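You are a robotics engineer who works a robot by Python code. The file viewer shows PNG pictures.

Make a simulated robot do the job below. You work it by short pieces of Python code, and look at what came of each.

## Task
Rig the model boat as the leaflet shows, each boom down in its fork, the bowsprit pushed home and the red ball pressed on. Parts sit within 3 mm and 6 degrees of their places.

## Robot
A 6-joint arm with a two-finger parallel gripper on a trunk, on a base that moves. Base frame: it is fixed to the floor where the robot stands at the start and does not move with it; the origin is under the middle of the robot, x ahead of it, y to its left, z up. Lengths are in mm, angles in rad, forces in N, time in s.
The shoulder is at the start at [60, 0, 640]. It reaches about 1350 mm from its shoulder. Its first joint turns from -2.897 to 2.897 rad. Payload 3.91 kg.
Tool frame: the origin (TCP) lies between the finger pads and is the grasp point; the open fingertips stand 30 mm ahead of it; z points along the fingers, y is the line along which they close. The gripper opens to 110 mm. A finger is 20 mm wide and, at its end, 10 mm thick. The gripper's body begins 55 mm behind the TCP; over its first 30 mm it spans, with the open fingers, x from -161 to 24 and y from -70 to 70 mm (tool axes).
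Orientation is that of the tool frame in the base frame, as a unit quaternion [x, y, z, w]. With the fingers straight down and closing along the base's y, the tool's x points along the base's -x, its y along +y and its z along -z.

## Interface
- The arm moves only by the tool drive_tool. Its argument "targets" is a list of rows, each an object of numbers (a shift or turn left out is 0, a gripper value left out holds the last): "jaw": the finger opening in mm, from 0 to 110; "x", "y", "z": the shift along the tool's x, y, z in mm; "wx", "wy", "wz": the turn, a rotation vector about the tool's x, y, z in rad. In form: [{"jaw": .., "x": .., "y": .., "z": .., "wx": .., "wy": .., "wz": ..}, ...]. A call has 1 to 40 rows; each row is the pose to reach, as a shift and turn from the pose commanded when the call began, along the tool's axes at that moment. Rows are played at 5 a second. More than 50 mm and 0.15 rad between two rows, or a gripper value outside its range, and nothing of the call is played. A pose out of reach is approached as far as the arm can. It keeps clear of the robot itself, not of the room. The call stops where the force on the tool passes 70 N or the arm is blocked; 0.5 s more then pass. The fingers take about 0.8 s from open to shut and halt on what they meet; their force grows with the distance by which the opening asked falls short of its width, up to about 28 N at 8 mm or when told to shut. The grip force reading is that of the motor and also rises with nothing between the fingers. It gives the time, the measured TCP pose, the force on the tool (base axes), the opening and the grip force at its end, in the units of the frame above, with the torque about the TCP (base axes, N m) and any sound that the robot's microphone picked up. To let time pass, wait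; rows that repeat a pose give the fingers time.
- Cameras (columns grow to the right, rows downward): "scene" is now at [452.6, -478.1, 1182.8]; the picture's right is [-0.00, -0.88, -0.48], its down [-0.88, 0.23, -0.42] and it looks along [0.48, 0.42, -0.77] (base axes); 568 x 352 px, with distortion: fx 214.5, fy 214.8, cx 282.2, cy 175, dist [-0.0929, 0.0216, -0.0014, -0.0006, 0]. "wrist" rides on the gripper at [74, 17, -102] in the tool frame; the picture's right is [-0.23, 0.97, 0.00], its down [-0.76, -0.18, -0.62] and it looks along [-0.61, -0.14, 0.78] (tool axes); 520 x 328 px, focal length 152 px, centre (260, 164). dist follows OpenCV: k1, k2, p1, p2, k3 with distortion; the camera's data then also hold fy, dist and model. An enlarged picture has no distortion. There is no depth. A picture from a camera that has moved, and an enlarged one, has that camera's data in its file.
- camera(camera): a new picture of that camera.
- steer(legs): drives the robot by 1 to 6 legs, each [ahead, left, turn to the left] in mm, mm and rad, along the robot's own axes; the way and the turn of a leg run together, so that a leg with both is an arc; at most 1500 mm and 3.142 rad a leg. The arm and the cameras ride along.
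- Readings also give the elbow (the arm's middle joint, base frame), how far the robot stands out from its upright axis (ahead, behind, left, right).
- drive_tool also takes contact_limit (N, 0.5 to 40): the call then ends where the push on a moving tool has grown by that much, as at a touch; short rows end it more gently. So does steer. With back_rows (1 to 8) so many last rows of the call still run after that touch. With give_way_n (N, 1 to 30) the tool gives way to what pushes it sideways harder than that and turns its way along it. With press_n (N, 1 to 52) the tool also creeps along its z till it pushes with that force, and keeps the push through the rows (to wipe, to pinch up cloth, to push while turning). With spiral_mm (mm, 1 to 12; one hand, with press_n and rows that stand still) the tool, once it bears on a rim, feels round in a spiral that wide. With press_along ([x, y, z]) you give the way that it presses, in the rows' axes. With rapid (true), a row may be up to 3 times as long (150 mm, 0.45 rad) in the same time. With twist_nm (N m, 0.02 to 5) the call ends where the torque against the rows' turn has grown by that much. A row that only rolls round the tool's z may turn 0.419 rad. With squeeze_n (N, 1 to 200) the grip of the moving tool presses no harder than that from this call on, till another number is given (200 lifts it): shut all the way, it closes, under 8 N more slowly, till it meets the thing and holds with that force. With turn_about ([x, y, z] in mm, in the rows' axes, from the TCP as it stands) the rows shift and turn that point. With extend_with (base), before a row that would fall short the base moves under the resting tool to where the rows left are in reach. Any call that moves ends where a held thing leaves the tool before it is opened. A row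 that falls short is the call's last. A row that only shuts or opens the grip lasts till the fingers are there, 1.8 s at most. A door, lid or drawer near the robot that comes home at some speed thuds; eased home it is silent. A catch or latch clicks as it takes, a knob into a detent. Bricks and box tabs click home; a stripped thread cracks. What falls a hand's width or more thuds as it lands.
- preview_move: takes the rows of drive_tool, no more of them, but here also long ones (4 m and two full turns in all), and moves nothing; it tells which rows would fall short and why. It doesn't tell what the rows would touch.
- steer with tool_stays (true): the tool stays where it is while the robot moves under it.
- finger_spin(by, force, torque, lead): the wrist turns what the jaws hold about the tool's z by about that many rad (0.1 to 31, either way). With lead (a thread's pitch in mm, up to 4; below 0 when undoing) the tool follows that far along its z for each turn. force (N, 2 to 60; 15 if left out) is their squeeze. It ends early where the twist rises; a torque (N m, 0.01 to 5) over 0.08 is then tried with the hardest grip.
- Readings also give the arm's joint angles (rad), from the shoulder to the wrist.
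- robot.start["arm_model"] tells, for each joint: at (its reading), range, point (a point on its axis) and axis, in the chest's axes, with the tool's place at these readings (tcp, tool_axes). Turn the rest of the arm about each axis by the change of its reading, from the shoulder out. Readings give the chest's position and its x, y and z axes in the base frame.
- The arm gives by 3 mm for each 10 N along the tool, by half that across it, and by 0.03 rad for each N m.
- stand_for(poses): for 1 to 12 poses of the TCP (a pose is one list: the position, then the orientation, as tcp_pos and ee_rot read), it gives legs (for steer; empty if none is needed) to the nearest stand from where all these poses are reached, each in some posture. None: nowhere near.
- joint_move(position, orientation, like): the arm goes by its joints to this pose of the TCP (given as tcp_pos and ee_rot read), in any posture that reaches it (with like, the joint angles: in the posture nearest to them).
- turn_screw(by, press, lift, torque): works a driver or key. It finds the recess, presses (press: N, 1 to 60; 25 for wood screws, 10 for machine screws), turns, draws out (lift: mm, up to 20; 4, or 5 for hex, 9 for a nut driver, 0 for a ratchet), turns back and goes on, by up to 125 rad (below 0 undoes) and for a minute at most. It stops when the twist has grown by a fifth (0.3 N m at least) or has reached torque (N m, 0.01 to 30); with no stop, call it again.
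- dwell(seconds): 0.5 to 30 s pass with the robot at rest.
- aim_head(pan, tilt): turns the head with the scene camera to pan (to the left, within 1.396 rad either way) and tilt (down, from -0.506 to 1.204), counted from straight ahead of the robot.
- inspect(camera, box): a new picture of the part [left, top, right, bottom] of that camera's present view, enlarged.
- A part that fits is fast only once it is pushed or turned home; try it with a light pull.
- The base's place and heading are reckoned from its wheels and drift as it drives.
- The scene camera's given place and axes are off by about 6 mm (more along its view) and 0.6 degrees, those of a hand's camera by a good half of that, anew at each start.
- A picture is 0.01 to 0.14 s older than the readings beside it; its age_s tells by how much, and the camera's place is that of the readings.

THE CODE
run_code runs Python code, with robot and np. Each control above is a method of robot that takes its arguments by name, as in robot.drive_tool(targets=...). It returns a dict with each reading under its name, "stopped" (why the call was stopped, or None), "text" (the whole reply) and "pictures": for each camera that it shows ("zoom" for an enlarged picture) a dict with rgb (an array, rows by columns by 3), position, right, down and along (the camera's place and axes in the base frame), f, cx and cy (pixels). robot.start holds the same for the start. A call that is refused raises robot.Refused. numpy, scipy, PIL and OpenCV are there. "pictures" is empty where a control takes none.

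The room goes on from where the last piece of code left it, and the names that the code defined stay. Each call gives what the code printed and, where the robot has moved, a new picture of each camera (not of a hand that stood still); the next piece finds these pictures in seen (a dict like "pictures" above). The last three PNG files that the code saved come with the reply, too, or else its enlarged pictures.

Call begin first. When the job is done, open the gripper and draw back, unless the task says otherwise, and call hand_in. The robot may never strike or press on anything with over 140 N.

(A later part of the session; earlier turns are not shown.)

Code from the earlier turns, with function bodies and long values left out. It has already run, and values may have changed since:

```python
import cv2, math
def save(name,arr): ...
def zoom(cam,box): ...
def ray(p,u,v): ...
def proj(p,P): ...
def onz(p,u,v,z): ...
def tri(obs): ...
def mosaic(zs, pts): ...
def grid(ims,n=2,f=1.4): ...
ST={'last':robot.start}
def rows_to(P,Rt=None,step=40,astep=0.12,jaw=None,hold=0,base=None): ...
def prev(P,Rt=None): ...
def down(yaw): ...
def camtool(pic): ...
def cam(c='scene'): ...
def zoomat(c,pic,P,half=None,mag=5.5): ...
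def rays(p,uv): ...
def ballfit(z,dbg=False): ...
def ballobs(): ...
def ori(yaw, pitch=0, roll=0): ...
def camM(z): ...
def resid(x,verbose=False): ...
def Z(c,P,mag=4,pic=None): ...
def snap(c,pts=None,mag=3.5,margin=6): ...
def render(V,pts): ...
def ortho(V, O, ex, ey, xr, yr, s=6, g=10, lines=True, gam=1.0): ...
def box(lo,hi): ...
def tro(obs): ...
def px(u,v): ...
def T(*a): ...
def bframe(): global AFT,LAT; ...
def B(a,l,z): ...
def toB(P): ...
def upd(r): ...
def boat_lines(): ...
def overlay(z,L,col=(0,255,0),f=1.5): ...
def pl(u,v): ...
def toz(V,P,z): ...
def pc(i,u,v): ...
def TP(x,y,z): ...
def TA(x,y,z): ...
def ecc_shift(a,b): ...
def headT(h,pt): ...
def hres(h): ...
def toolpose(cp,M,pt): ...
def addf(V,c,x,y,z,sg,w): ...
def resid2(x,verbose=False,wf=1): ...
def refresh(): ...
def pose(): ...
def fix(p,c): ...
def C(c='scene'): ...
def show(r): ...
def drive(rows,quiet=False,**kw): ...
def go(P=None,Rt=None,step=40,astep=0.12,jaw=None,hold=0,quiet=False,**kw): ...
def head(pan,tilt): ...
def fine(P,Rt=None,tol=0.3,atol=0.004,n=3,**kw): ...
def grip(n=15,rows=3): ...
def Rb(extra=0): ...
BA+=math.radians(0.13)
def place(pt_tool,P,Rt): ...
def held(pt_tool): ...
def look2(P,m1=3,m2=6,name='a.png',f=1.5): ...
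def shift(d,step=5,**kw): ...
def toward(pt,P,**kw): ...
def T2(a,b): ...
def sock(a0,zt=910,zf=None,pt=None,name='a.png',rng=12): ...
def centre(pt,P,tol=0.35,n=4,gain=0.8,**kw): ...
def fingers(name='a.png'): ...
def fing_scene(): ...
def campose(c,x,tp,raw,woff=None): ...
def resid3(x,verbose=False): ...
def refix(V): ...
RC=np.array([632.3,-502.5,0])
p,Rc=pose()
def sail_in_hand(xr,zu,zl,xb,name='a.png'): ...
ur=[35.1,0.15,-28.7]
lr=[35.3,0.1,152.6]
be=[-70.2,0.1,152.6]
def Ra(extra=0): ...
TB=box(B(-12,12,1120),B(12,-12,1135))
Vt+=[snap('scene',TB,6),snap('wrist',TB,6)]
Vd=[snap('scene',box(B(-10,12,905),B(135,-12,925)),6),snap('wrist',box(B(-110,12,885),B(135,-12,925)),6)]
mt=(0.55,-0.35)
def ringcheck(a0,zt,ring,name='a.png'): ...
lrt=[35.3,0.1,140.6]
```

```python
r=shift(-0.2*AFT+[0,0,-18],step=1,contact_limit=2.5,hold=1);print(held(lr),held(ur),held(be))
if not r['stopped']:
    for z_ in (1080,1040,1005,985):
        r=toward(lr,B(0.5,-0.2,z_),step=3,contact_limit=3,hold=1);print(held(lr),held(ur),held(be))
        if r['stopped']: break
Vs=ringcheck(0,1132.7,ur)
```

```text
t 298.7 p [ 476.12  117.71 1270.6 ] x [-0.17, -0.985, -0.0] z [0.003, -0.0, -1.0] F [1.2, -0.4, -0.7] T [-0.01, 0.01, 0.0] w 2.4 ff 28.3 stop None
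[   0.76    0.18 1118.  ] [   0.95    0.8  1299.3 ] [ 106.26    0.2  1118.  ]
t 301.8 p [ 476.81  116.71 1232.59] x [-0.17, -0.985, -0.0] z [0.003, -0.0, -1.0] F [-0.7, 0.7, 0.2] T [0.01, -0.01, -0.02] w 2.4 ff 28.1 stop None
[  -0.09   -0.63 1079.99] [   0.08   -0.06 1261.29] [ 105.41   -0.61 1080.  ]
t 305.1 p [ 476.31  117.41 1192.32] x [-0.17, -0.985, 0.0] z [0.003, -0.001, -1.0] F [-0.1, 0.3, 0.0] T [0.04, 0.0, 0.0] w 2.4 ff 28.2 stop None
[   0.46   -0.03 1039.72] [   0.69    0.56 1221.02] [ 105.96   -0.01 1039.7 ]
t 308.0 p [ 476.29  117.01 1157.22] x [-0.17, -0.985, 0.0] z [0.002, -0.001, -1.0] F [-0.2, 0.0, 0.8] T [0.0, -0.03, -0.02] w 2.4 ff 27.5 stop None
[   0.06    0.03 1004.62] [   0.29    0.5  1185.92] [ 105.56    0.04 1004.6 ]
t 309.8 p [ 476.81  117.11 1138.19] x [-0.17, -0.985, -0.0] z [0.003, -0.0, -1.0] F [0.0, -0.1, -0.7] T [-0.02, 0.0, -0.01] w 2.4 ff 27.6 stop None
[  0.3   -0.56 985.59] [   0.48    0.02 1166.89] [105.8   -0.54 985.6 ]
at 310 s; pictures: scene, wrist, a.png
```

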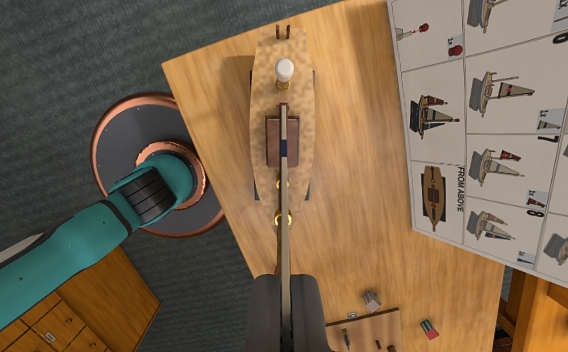

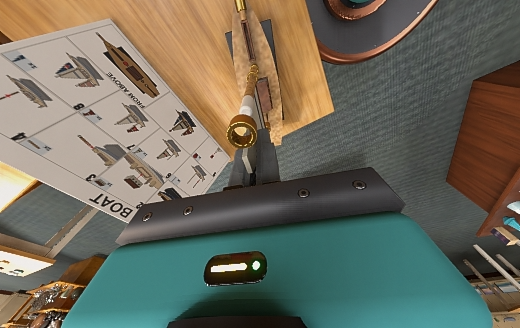

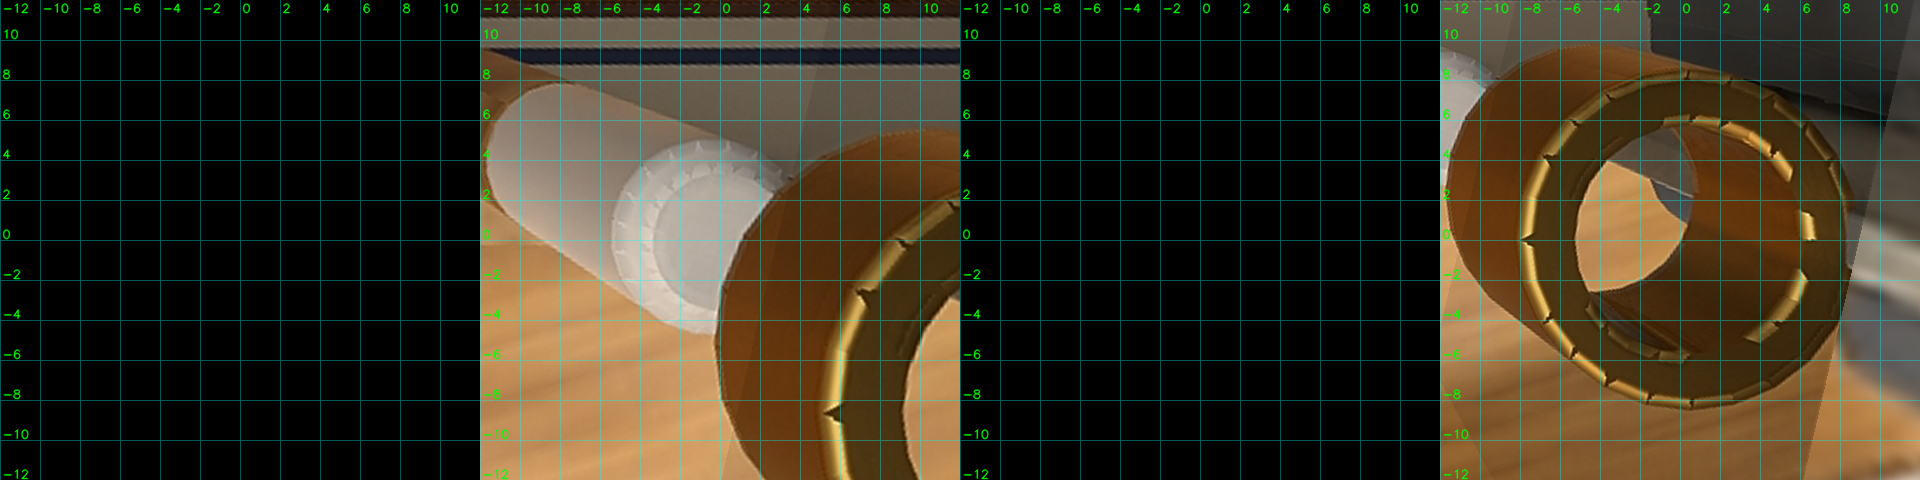

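```python
r=toward(lr,B(0.2,-0.4,967),step=2,contact_limit=2.5,hold=1);print(held(lr),held(ur),held(be))
if not r['stopped']:
    r=toward(lr,B(0.2,-0.4,945),step=1,contact_limit=2.5,hold=1);print(held(lr),held(ur),held(be))
if not r['stopped']:
    r=toward(lr,B(0.3,-0.2,924),step=2,contact_limit=2.5,hold=1);print(held(lr),held(ur),held(be))
Vf=snap('scene',box(B(85,12,905),B(135,-12,930)),6)
save('a.png',np.hstack([ortho(Vf,B(0,0,920.5),AFT,LAT,(85,115),(-12,12),25,2),ortho(Vf,B(0,0,held(be)[2]+6),AFT,LAT,(85,115),(-12,12),25,2)]))
```

```text
t 312.1 p [ 476.42  117.61 1119.99] x [-0.17, -0.985, -0.0] z [0.003, -0.0, -1.0] F [0.6, -0.8, 0.1] T [0.0, 0.01, -0.01] w 2.4 ff 28.2 stop None
[  0.73  -0.13 967.39] [   0.9     0.5  1148.68] [106.23  -0.12 967.4 ]
t 317.3 p [ 476.71  116.71 1097.5 ] x [-0.17, -0.985, -0.0] z [0.003, -0.0, -1.0] F [-0.4, -0.1, -0.6] T [0.03, 0.02, 0.03] w 2.4 ff 28.1 stop None
[ -0.13  -0.54 944.9 ] [   0.07    0.05 1126.2 ] [105.37  -0.52 944.9 ]
t 320.0 p [ 476.41  116.92 1076.19] x [-0.17, -0.985, -0.0] z [0.003, -0.0, -1.0] F [-0.1, 0.3, 0.0] T [0.03, 0.02, -0.02] w 2.4 ff 28.0 stop None
[  0.04  -0.2  923.59] [   0.21    0.38 1104.89] [105.54  -0.18 923.6 ]
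at 320 s; pictures: scene, wrist, a.png
```

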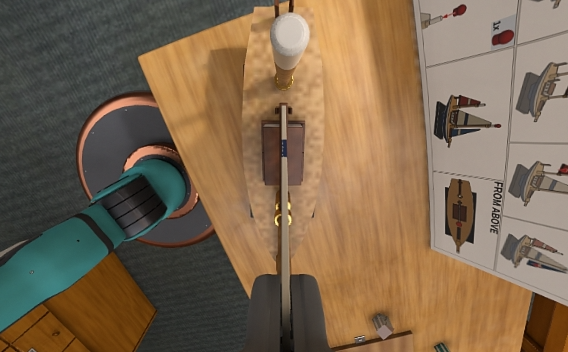

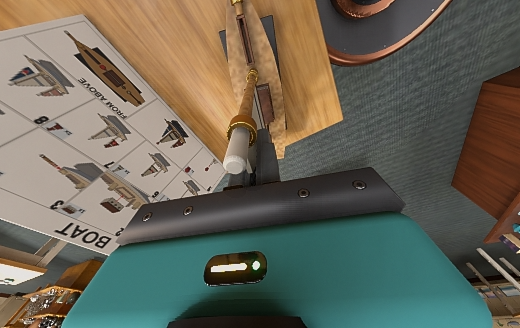

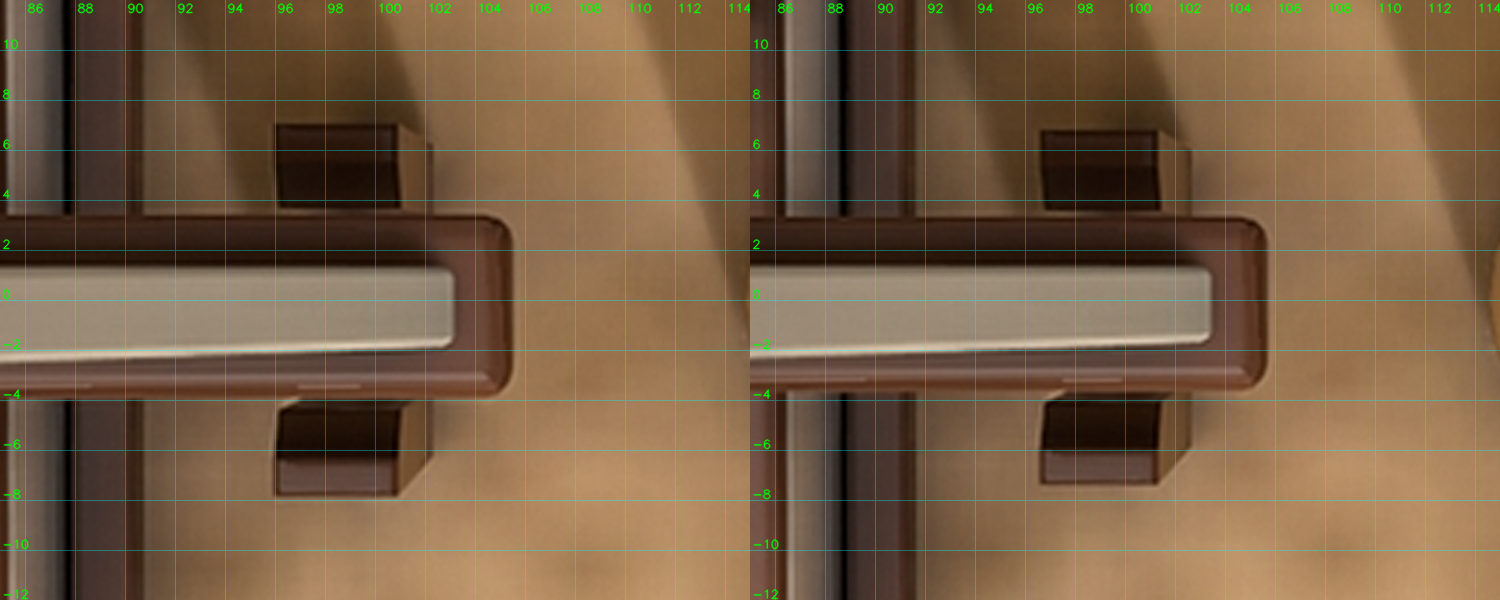

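```python
r=toward(lr,B(0.2,-0.25,908),step=1,contact_limit=3,hold=1);print(held(lr),held(ur),held(be))
Vf=snap('scene',box(B(85,12,905),B(135,-12,930)),6)
save('a.png',np.hstack([ortho(Vf,B(0,0,920.5),AFT,LAT,(85,115),(-12,12),25,2),cv2.resize(Z('wrist',B(0,0,915),6)['rgb'],(950,600))]))
```

```text
t 324.1 p [ 476.61  117.87 1062.01] x [-0.17, -0.986, 0.001] z [0.003, -0.002, -1.0] F [-0.5, 0.0, 0.7] T [-0.01, -0.02, 0.02] w 2.4 ff 27.9 stop stopped in row 17: the force on the tool changed by as much as was asked; the commanded pose now lies on the row's line, as far along as the tool got
[  0.78  -0.24 909.45] [   1.23    0.34 1090.75] [106.28  -0.21 909.31]
at 324 s; pictures: scene, wrist, a.png
```

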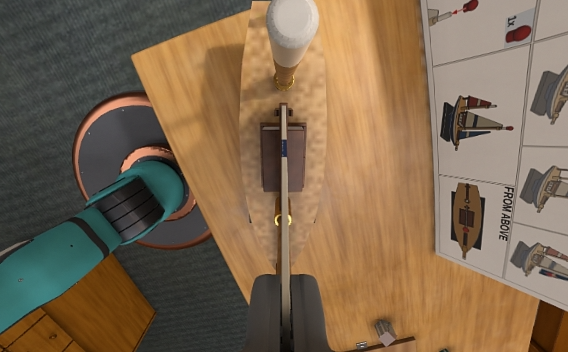

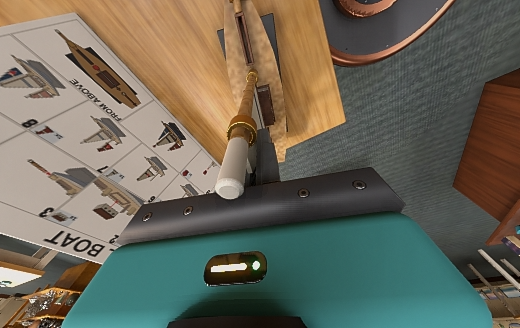

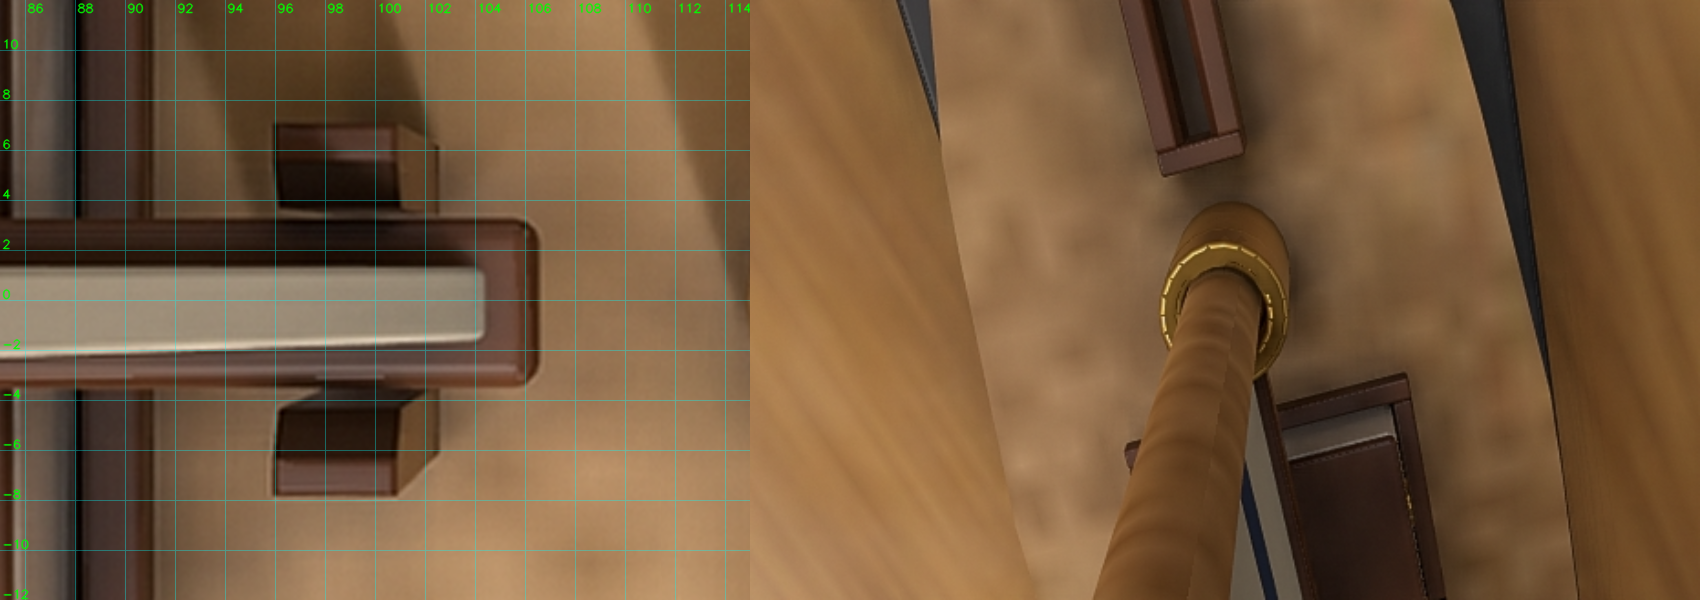

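```python
drive([{'jaw':6},{'jaw':12},{'jaw':20},{'jaw':20}])
shift([0,0,40],step=8,contact_limit=3)
shift([0,0,110],step=25)
pic1=Z('wrist',B(20,0,1050),2);pic2=Z('scene',B(100,0,915),5)
save('b.png',grid([pic1,pic2],2,1.4))
go([470,-250,1200],down(90),quiet=True)
go([560,-540,1080],down(95.7),quiet=True)
RB=box([575,-605,808],[600,-520,930])
VM=[snap('scene',RB,5),snap('wrist',RB,6)]
go([585,-565,1025],down(95.7),step=20)
VM+=[snap('scene',RB,5),snap('wrist',RB,6)]
RC=np.array([589.3,-592.0,0]);ra=math.radians(-5.7);RA=np.array([math.sin(ra),math.cos(ra),0]);RL=np.array([-math.cos(ra),math.sin(ra),0])
save('a.png',np.vstack([np.hstack([ortho(v,RC+[0,0,z_],RA,RL,(-12,26),(-12,12),12,5) for v in VM]) for z_ in (926,917,821)]+[np.hstack([ortho(v,RC+[0,0,815],RA,RL,(-4,72),(-8,8),12,5) for v in VM[2:]])]))
for v in VM: d=v[0]['position']-RC;print(d@RA,d@RL,d[2])
```

```text
t 325.5 p [ 476.53  117.45 1061.87] x [-0.17, -0.985, 0.002] z [0.0, -0.002, -1.0] F [0.26, 0.03, 0.08] T [-0.03, 0.0, 0.0] w 19.8 ff 0.0 stop None
t 327.6 p [ 477.05  117.45 1101.86] x [-0.17, -0.986, 0.002] z [0.001, -0.002, -1.0] F [0.2, 0.4, 0.6] T [0.0, 0.01, 0.0] w 19.8 ff 0.0 stop None
t 329.0 p [ 475.34  117.36 1211.16] x [-0.17, -0.986, 0.002] z [0.0, -0.002, -1.0] F [1.1, 0.0, 0.5] T [0.02, 0.02, 0.01] w 19.8 ff 0.2 stop None
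t 335.6 p [ 584.31 -564.88 1025.4 ] x [0.096, -0.995, 0.005] z [0.004, -0.005, -1.0] F [-0.7, -0.8, 0.6] T [-0.04, 0.02, -0.01] w 19.8 ff 0.0 stop None
127.2403933608628 25.59153788435467 1113.7218557894992
-19.393805201147227 43.33531235525861 1183.402007704988
101.55565892783795 3.656265702961139 1059.2258570231543
-44.53276557255531 21.963080497904684 1129.900231369086
at 336 s; pictures: scene, wrist, b.png, a.png
```

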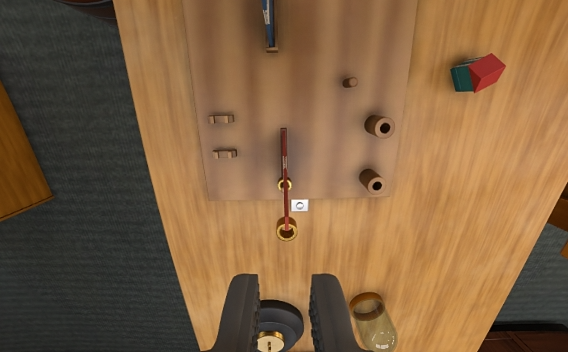

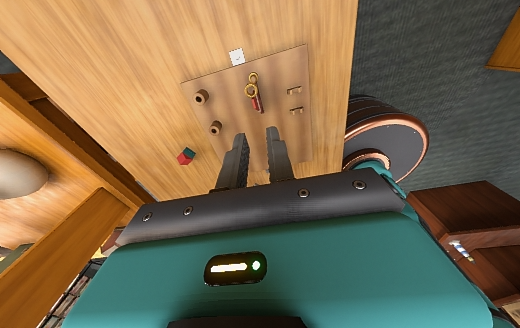

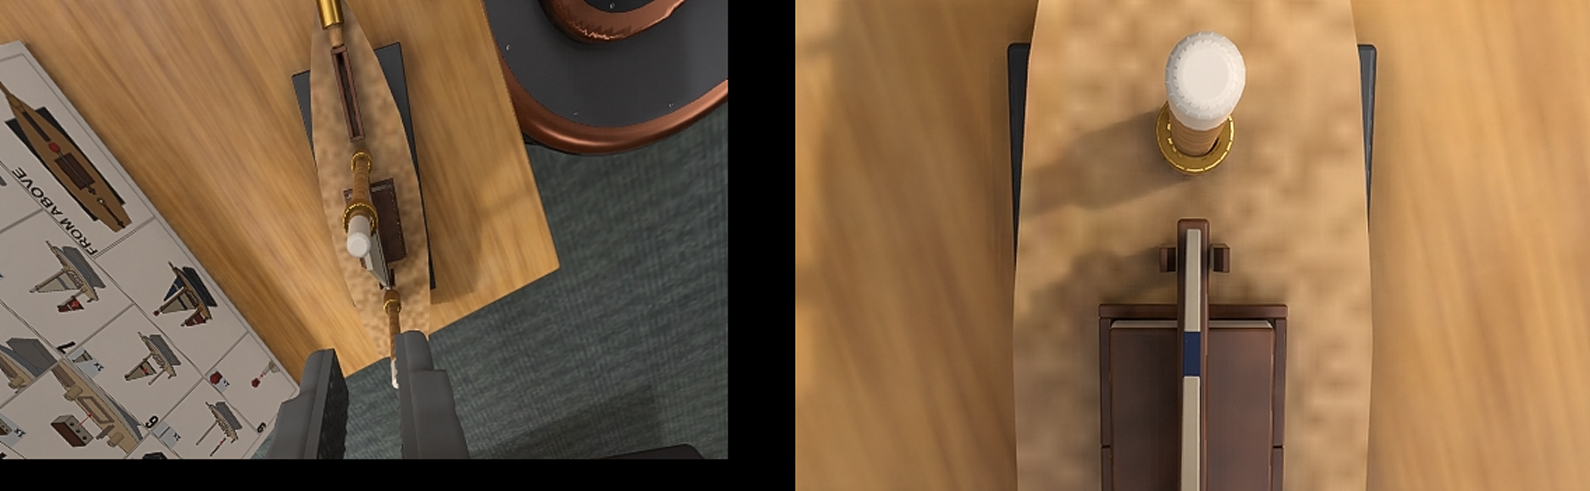

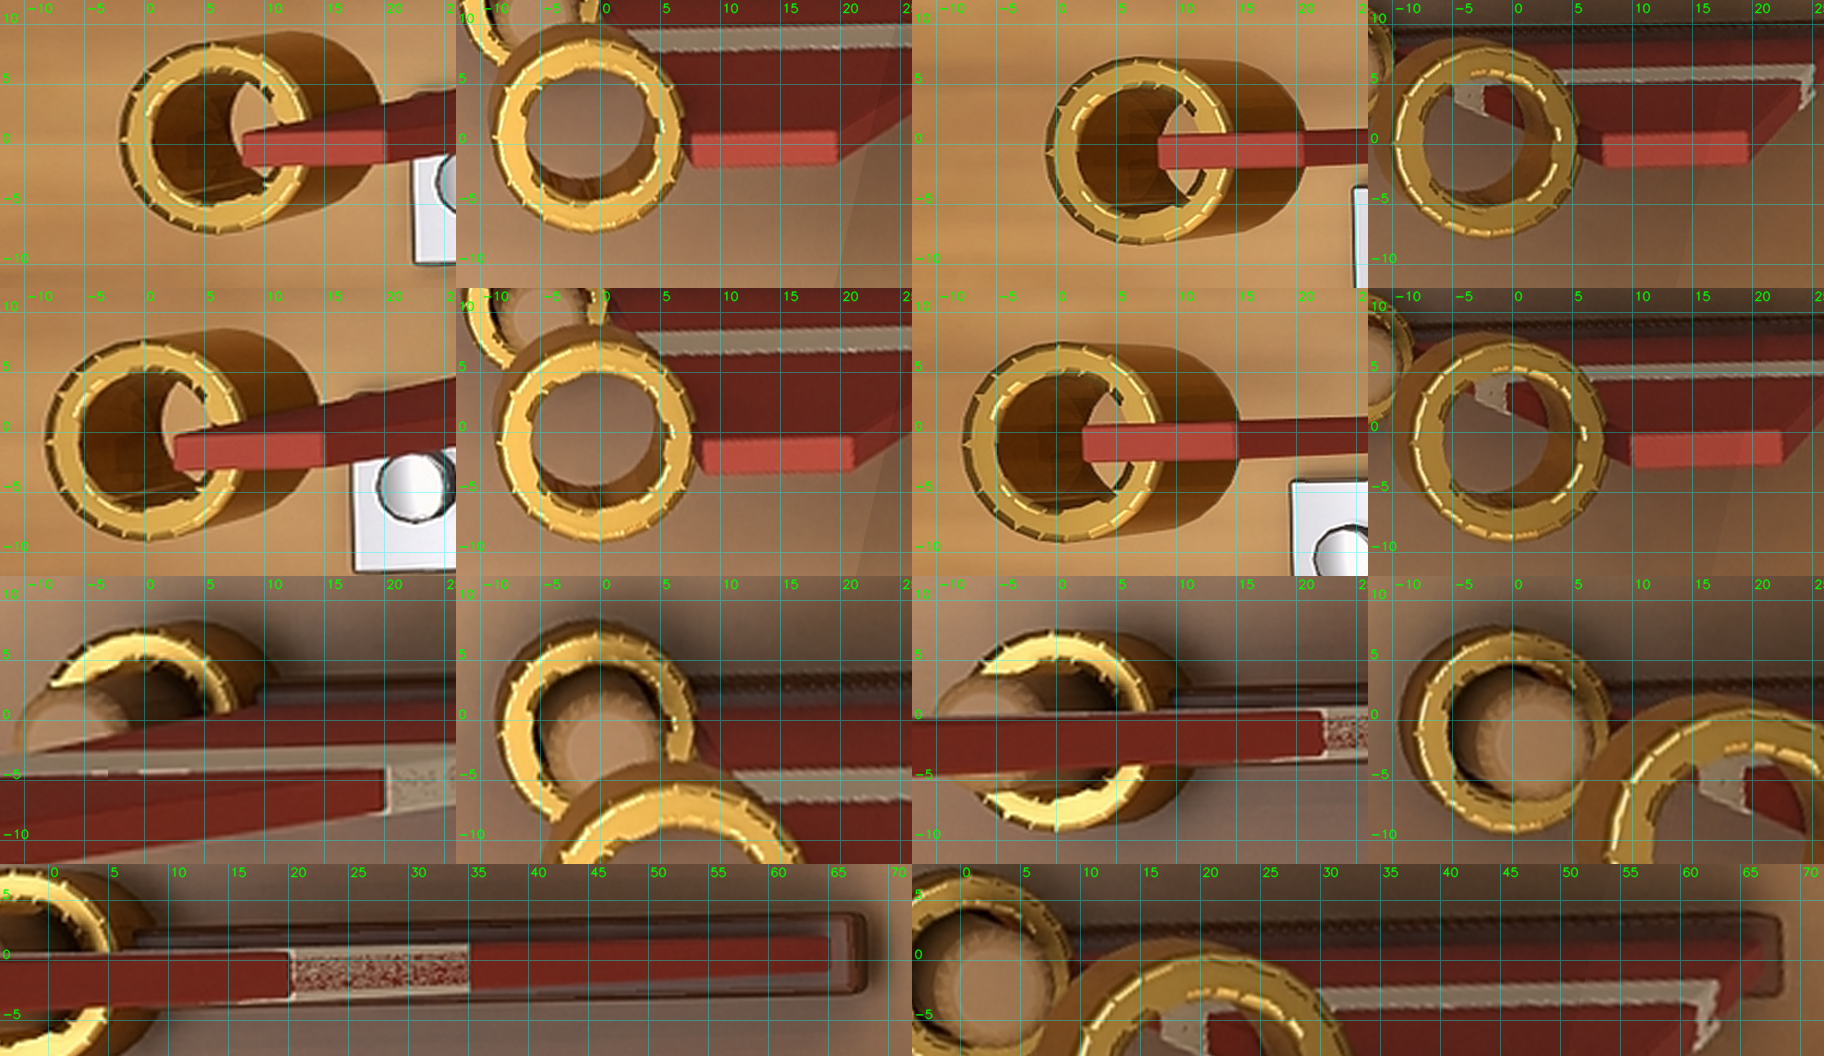

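```python
RC=RC-0.1*RA-0.8*RL;ra=math.radians(-6.85);RA=np.array([math.sin(ra),math.cos(ra),0]);RL=np.array([-math.cos(ra),math.sin(ra),0])
Rm=down(96.85);Pg=RC+23*RA+[0,0,914]
go(Pg+[0,0,55],Rm,step=20,quiet=True)
go(Pg+[0,0,20],Rm,step=7,contact_limit=2.5)
go(Pg,Rm,step=4,contact_limit=2.5,hold=1)
e=[pose()[1].inv().apply(RC+[0,0,z_]-pose()[0]) for z_ in (809,916.3)];print(e)
ey=pose()[1].inv().apply(Pg+[0,0,-15]-pose()[0])[1]-0.1
if abs(ey)>0.5: shift(TA(0,ey,0),hold=2)
drive([{'jaw':14},{'jaw':9},{'jaw':9}],quiet=True)
grip(28)
p,Rc=pose();print([Rc.inv().apply(RC+[0,0,z_]-p) for z_ in (809,916.3)])
r=shift([0,0,40],step=3,contact_limit=4)
_=sail_in_hand(23,-2.3,92.7,-45)
```

```text
t 338.6 p [ 587.67 -569.17  933.99] x [0.114, -0.993, 0.002] z [-0.002, -0.003, -1.0] F [1.0, 0.5, 0.0] T [-0.02, -0.03, -0.01] w 19.8 ff 0.2 stop None
t 340.1 p [ 586.93 -569.57  913.84] x [0.123, -0.992, 0.002] z [-0.002, -0.002, -1.0] F [-0.3, -1.1, 0.0] T [-0.02, 0.03, -0.02] w 19.8 ff 0.1 stop None
[array([ 22.49,  -0.65, 104.88]), array([22.68, -0.37, -2.42])]
t 340.8 p [ 587.71 -569.38  914.16] x [0.123, -0.992, 0.002] z [-0.002, -0.002, -1.0] F [0.13, -0.27, -0.22] T [-0.02, -0.02, -0.03] w 19.8 ff 0.1 stop None
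t 343.2 p [ 587.9  -569.55  914.11] x [0.123, -0.992, -0.001] z [0.003, 0.002, -1.0] F [0.02, -0.1, -0.14] T [0.02, 0.02, 0.03] w 2.2 ff 28.1 stop None
[array([ 22.7 ,   0.95, 105.07]), array([22.57,  0.58, -2.22])]
t 346.4 p [ 587.9  -568.95  953.61] x [0.123, -0.992, -0.001] z [0.003, 0.002, -1.0] F [0.1, 0.5, -0.2] T [-0.01, 0.0, 0.01] w 2.2 ff 27.8 stop None
at 346 s; pictures: scene, wrist, a.png
```

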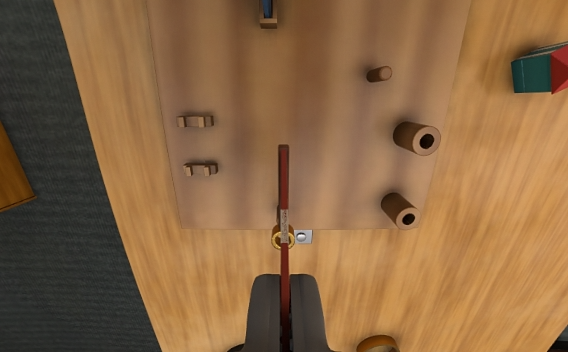

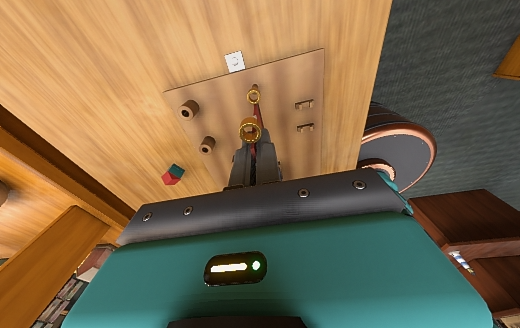

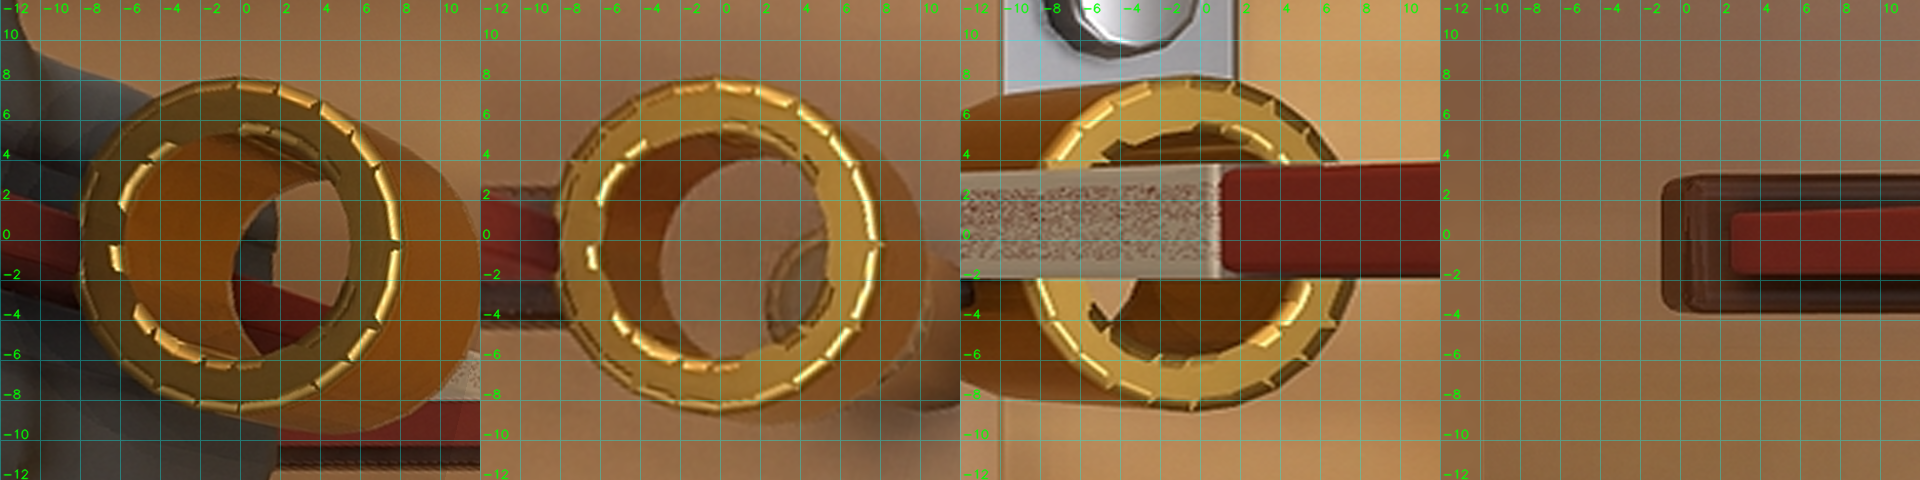

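```python
ur=[22.8,0.2,-2.3];lr=[22.7,0.2,104.9];be=[-45,0.2,104.9];lrt=[22.7,0.2,92.9]
go([588,-569,1130],None,step=30,quiet=True)
go([420,-250,1200],Ra(),step=35,quiet=True)
go([385,0,1200],Ra(),step=35,quiet=True)
go(B(146,90,1195),Ra(),step=35,quiet=True)
go(B(146,28,1180),Ra(),step=20)
TB=box(B(111,12,1040),B(136,-12,1056))
Vt=[snap('scene',TB,6),snap('wrist',TB,6)]
Vd=snap('scene',box(B(170,12,905),B(195,-12,925)),6)
save('a.png',np.hstack([ortho(v,B(123.7,0,1052.7),AFT,LAT,(-12,12),(-12,12),20,2) for v in Vt]+[ortho(Vd,B(0,0,920.5),AFT,LAT,(168,198),(-12,12),20,2)]))
for v in Vt: print(toB(v[0]['position']))
```

```text
t 357.9 p [ 467.91  230.18 1179.86] x [-0.168, -0.986, 0.005] z [-0.004, -0.004, -1.0] F [0.5, 0.5, -0.2] T [-0.01, -0.01, -0.01] w 2.2 ff 27.5 stop None
[ 219.67   29.4  1213.74]
[  73.33   46.37 1284.47]
at 358 s; pictures: scene, wrist, a.png
```

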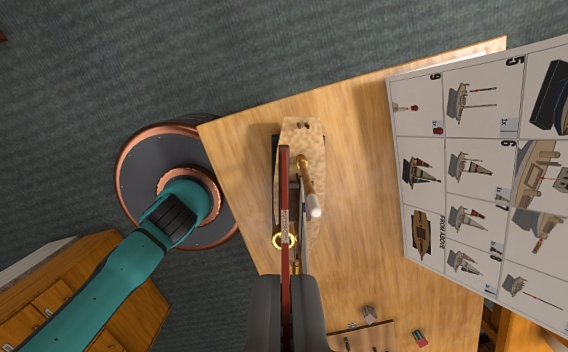

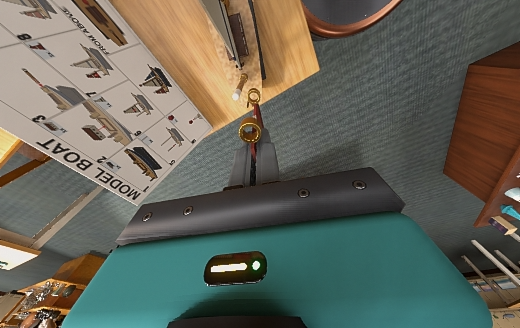

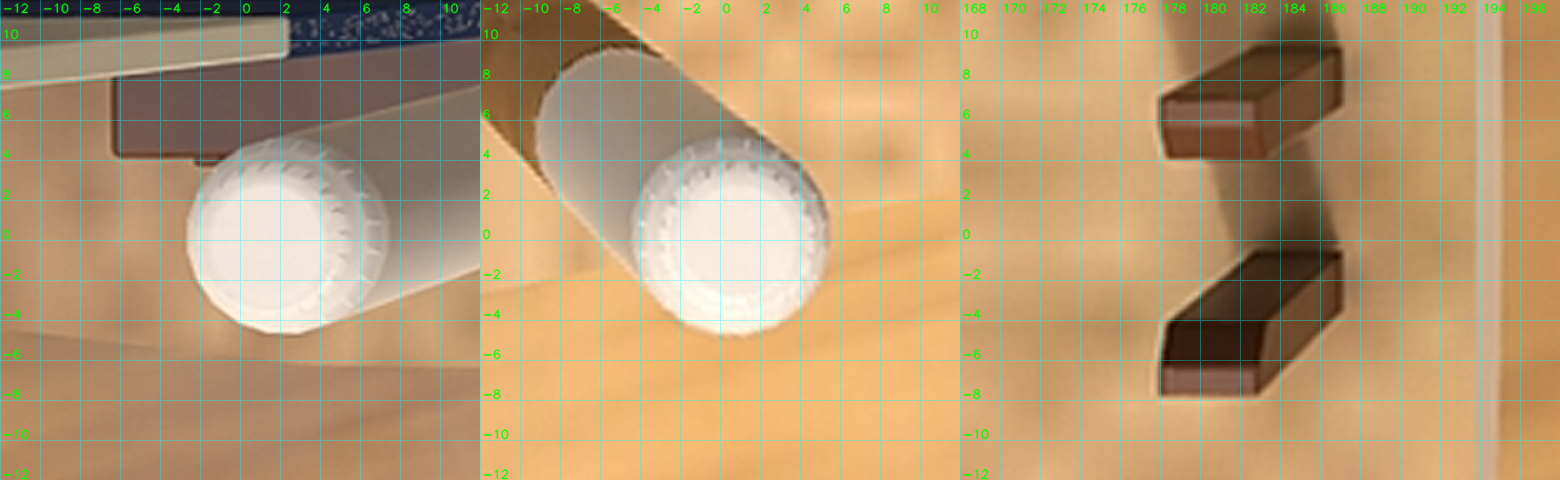

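```python
mt=(124.75,-0.15)
go(place(lr,B(*mt,1066),Ra()),Ra(),step=8,hold=1,quiet=True)
go(place(lr,B(*mt,1057),Ra()),Ra(),step=3,hold=1,contact_limit=2.5);print(held(lr),held(ur),held(be))
centre(lr,B(*mt,1055))
Vs=ringcheck(123.7,1052.1,lrt);print(held(lr),held(ur),held(be))
```

```text
t 360.2 p [ 496.9   226.7  1162.26] x [-0.169, -0.986, -0.003] z [0.004, 0.003, -1.0] F [0.5, -1.0, -0.5] T [0.02, 0.0, 0.0] w 2.2 ff 27.8 stop None
[ 124.63   -1.53 1057.29] [ 124.18   -1.2  1164.48] [ 192.32   -1.46 1057.51]
  [ 124.43    0.21 1055.58]
  [ 125.25   -0.92 1055.07]
  [ 125.06    0.03 1054.88]
  [ 125.06    0.03 1054.88]
[ 125.06    0.03 1054.88] [ 124.61    0.39 1162.08] [ 192.76    0.1  1055.1 ]
at 363 s; pictures: scene, wrist, a.png
```

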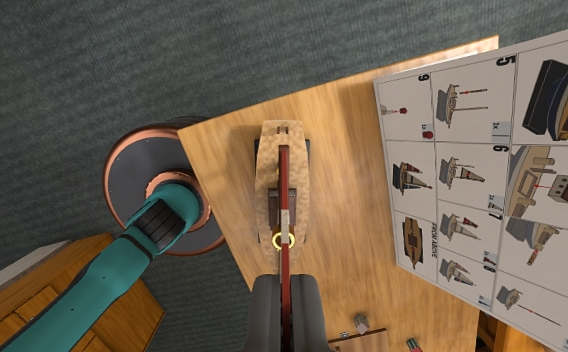

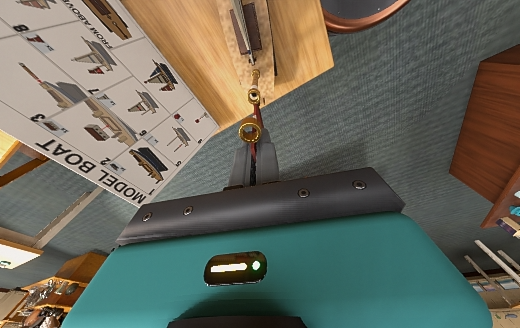

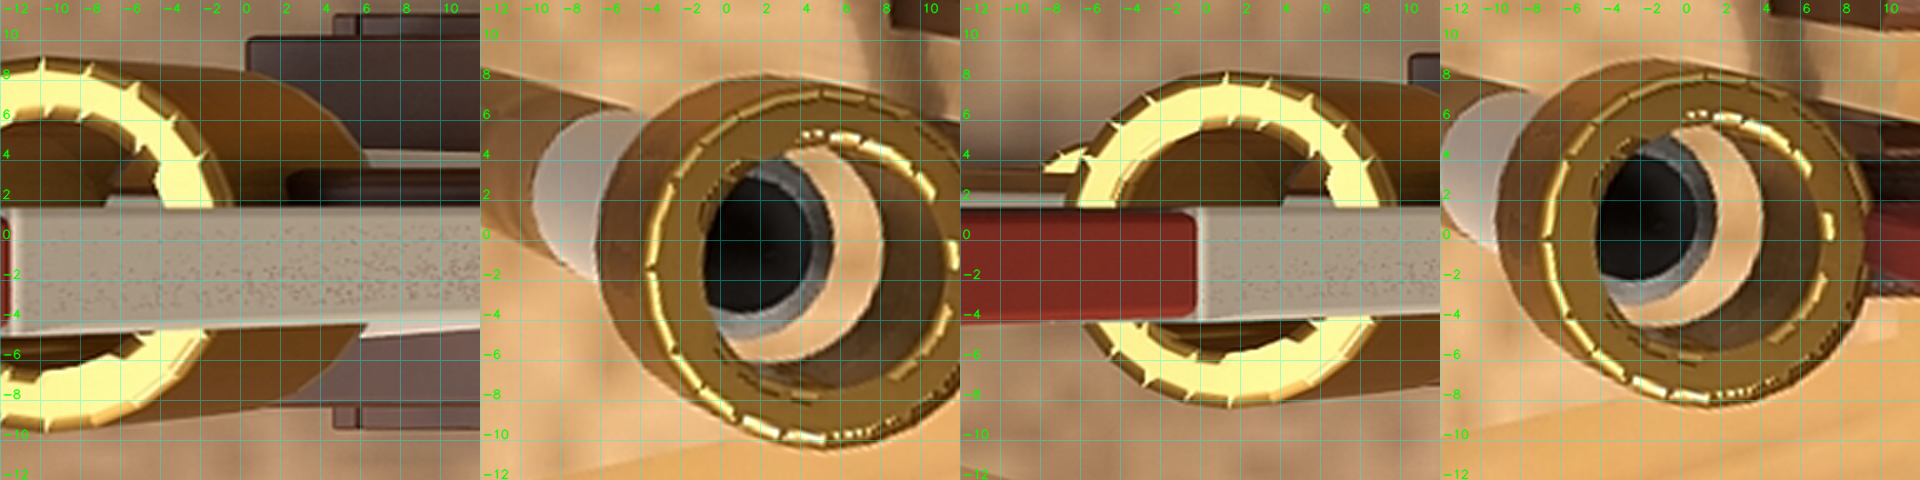

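```python
r=shift(-0.2*AFT+[0,0,-18],step=1,contact_limit=2.5,hold=1);print(held(lr),held(ur),held(be))
if not r['stopped']:
    for z_ in (1005,975):
        r=toward(lr,B(124.6,-0.15,z_),step=2.5,contact_limit=3,hold=1);print(held(lr),held(ur),held(be))
        if r['stopped']: break
Vs=ringcheck(123.7,1052.1,ur)
```

```text
t 367.5 p [ 494.91  226.8  1142.15] x [-0.169, -0.986, -0.003] z [0.004, 0.003, -1.0] F [0.6, 0.7, -1.0] T [0.03, 0.03, 0.01] w 2.2 ff 28.2 stop None
[ 124.41    0.39 1037.17] [ 123.94    0.78 1144.37] [ 192.11    0.46 1037.4 ]
t 370.6 p [ 495.01  227.   1109.45] x [-0.169, -0.986, -0.003] z [0.004, 0.003, -1.0] F [0.2, -0.9, 0.3] T [-0.03, 0.02, 0.01] w 2.2 ff 28.1 stop None
[ 124.61    0.33 1004.48] [ 124.15    0.72 1111.68] [ 192.31    0.4  1004.7 ]
t 373.4 p [ 495.    226.   1080.76] x [-0.169, -0.986, -0.003] z [0.004, 0.003, -1.0] F [-0.6, -0.5, 0.7] T [0.02, -0.03, 0.01] w 2.2 ff 28.0 stop None
[123.61   0.2  975.79] [ 123.16    0.55 1082.99] [191.31   0.27 976.01]
at 373 s; pictures: scene, wrist, a.png
```

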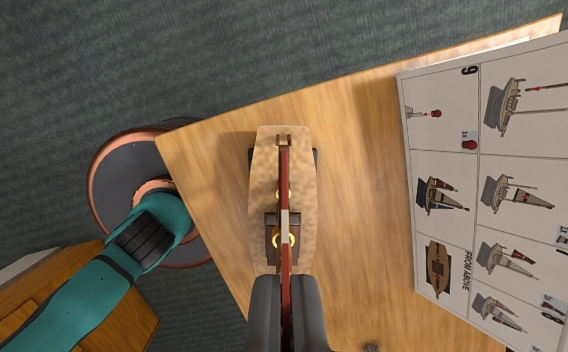

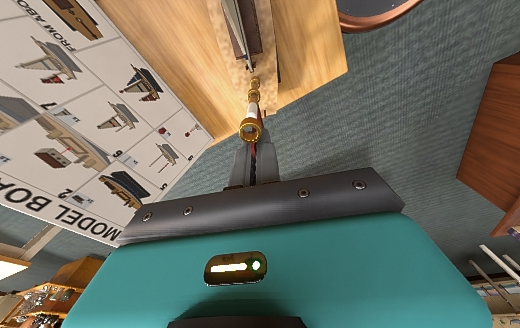

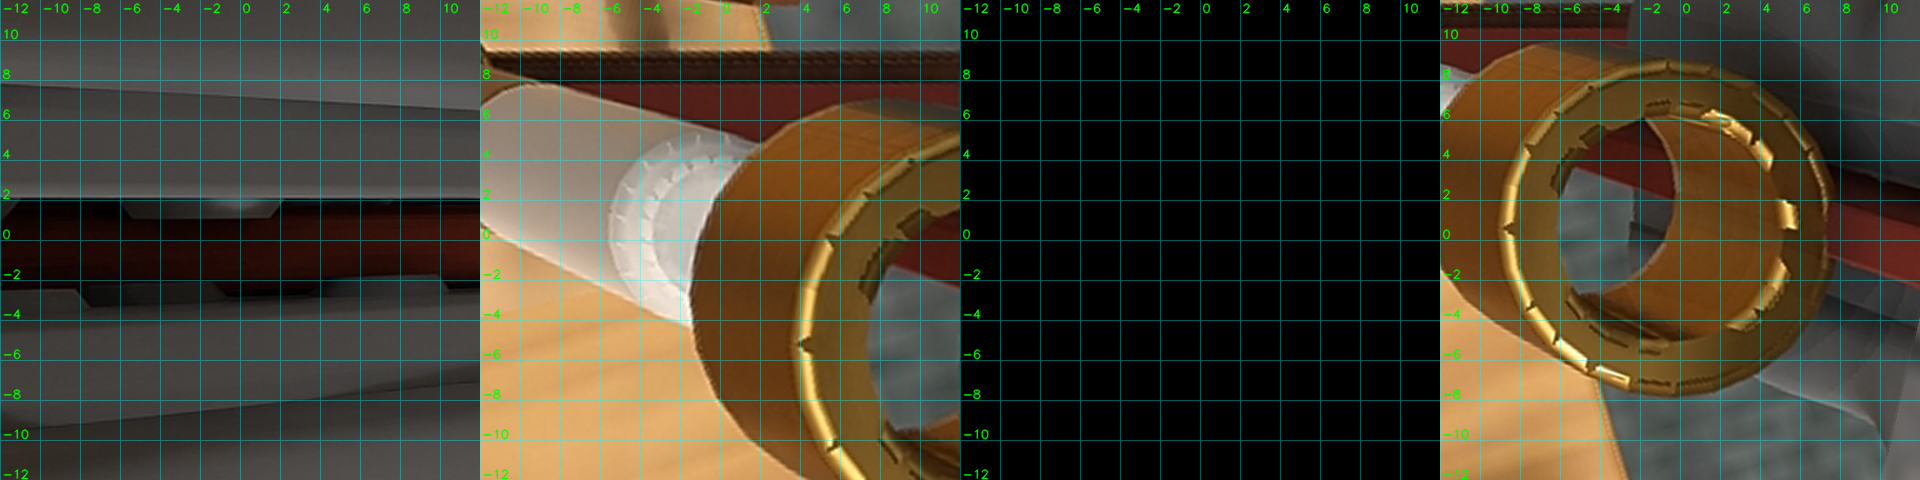

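```python
r=toward(lr,B(124.4,-0.1,960),step=1.5,contact_limit=2.5,hold=1);print(held(lr),held(ur),held(be))
if not r['stopped']:
    r=toward(lr,B(124.4,-0.1,940),step=1,contact_limit=2.5,hold=1);print(held(lr),held(ur),held(be))
if not r['stopped']:
    r=toward(lr,B(124.4,-0.2,924),step=1.5,contact_limit=2.5,hold=1);print(held(lr),held(ur),held(be))
Vf=snap('scene',box(B(170,12,905),B(198,-12,930)),6)
save('a.png',np.hstack([ortho(Vf,B(0,0,920.5),AFT,LAT,(168,198),(-12,12),25,2),ortho(Vf,B(0,0,held(be)[2]+6),AFT,LAT,(168,198),(-12,12),25,2)]))
```

```text
t 376.1 p [ 495.6   226.7  1064.56] x [-0.169, -0.986, -0.003] z [0.004, 0.003, -1.0] F [0.0, -0.4, -0.1] T [0.0, 0.01, -0.03] w 2.2 ff 28.3 stop None
[124.4   -0.28 959.59] [ 123.96    0.07 1066.79] [192.1   -0.21 959.81]
t 380.5 p [ 495.29  226.7  1044.27] x [-0.169, -0.986, -0.003] z [0.004, 0.003, -1.0] F [1.2, 0.1, -0.5] T [0.01, -0.03, 0.0] w 2.2 ff 27.3 stop None
[124.34   0.04 939.3 ] [ 123.9     0.38 1046.49] [192.04   0.11 939.51]
t 383.2 p [ 495.69  226.5  1029.26] x [-0.169, -0.986, -0.003] z [0.004, 0.003, -1.0] F [-0.3, 0.4, 0.4] T [-0.01, 0.0, 0.02] w 2.2 ff 28.1 stop None
[124.22  -0.39 924.29] [ 123.78   -0.05 1031.49] [191.92  -0.32 924.51]
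at 383 s; pictures: scene, wrist, a.png
```

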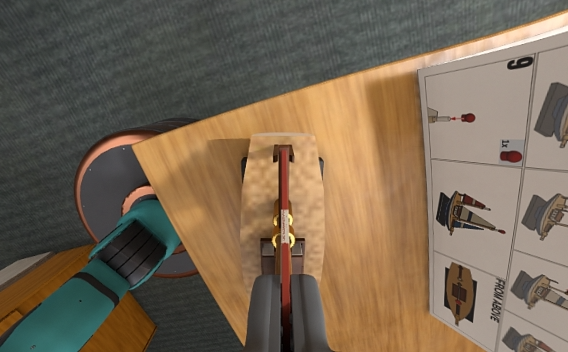

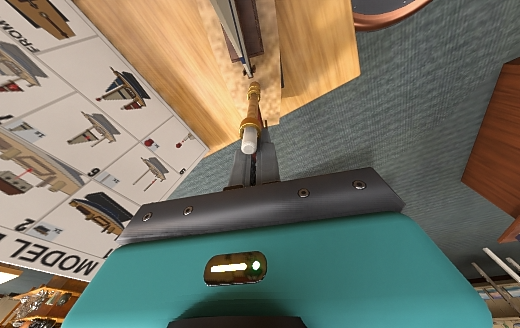

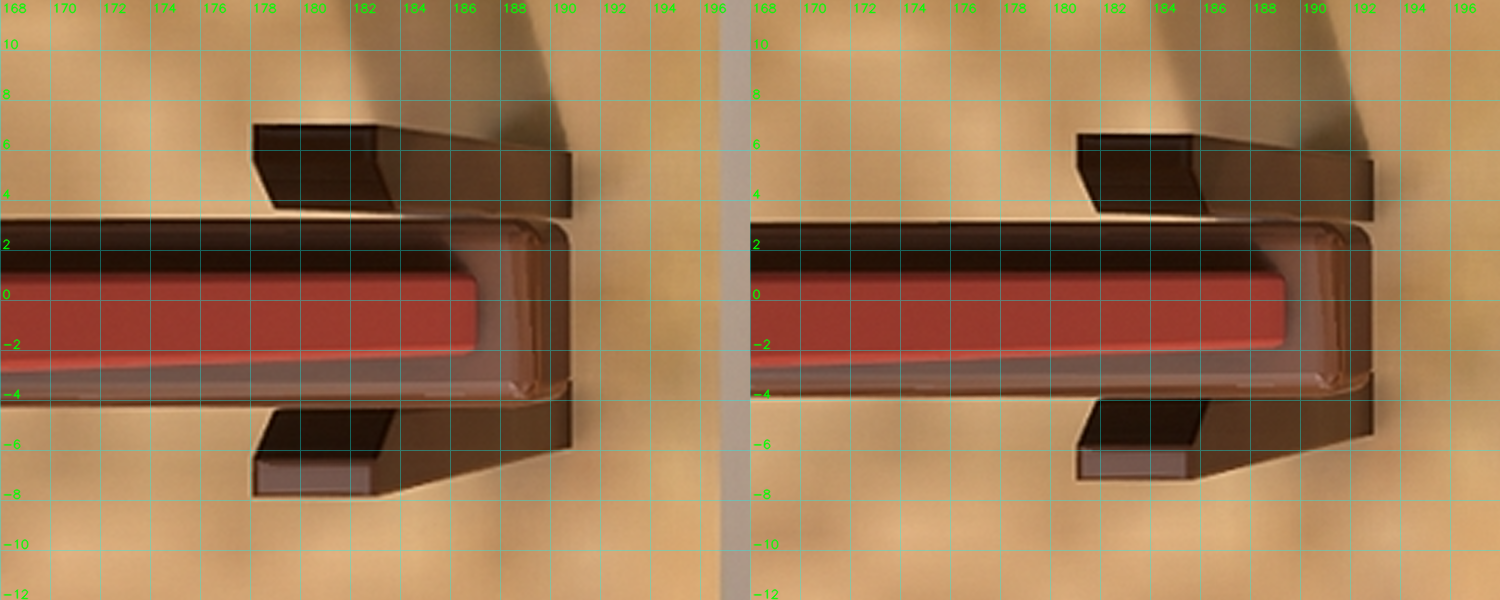

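```python
r=toward(lr,B(124.3,-0.3,907.5),step=1,contact_limit=3,hold=1);print(held(lr),held(ur),held(be))
if held(lr)[2]<911:
    drive([{'jaw':6},{'jaw':12},{'jaw':20},{'jaw':20}])
    shift([0,0,40],step=8,contact_limit=3)
    shift([0,0,40],step=15,contact_limit=4)
    save('a.png',grid([Z('scene',B(170,0,915),4),Z('wrist',B(115,0,915),6)],2,1.5))
    shift([0,0,110],step=25)
```

```text
t 387.3 p [ 495.62  226.71 1014.13] x [-0.169, -0.986, -0.004] z [0.004, 0.003, -1.0] F [-0.1, 0.3, 0.0] T [-0.01, -0.01, 0.01] w 2.2 ff 28.1 stop stopped in row 18: the force on the tool changed by as much as was asked; the commanded pose now lies on the row's line, as far along as the tool got
[124.46  -0.32 909.14] [ 123.97    0.07 1016.34] [192.16  -0.25 909.39]
t 388.5 p [ 495.46  227.27 1013.74] x [-0.169, -0.986, -0.002] z [0.002, 0.002, -1.0] F [-0.03, -0.12, 0.07] T [-0.01, 0.01, 0.0] w 20.4 ff 0.0 stop None
t 390.6 p [ 495.47  227.27 1054.03] x [-0.169, -0.986, -0.002] z [0.003, 0.002, -1.0] F [-0.2, 0.0, 0.0] T [-0.03, 0.0, -0.04] w 20.4 ff 0.1 stop None
t 392.7 p [ 495.87  226.67 1094.33] x [-0.169, -0.986, -0.002] z [0.002, 0.002, -1.0] F [-0.4, 0.2, 0.1] T [-0.02, 0.01, -0.01] w 20.4 ff 0.1 stop None
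t 394.1 p [ 495.47  226.98 1204.11] x [-0.169, -0.986, -0.003] z [0.003, 0.002, -1.0] F [-0.3, 0.4, 0.1] T [0.01, -0.02, -0.01] w 20.4 ff 0.1 stop None
at 394 s; pictures: scene, wrist, a.png
```

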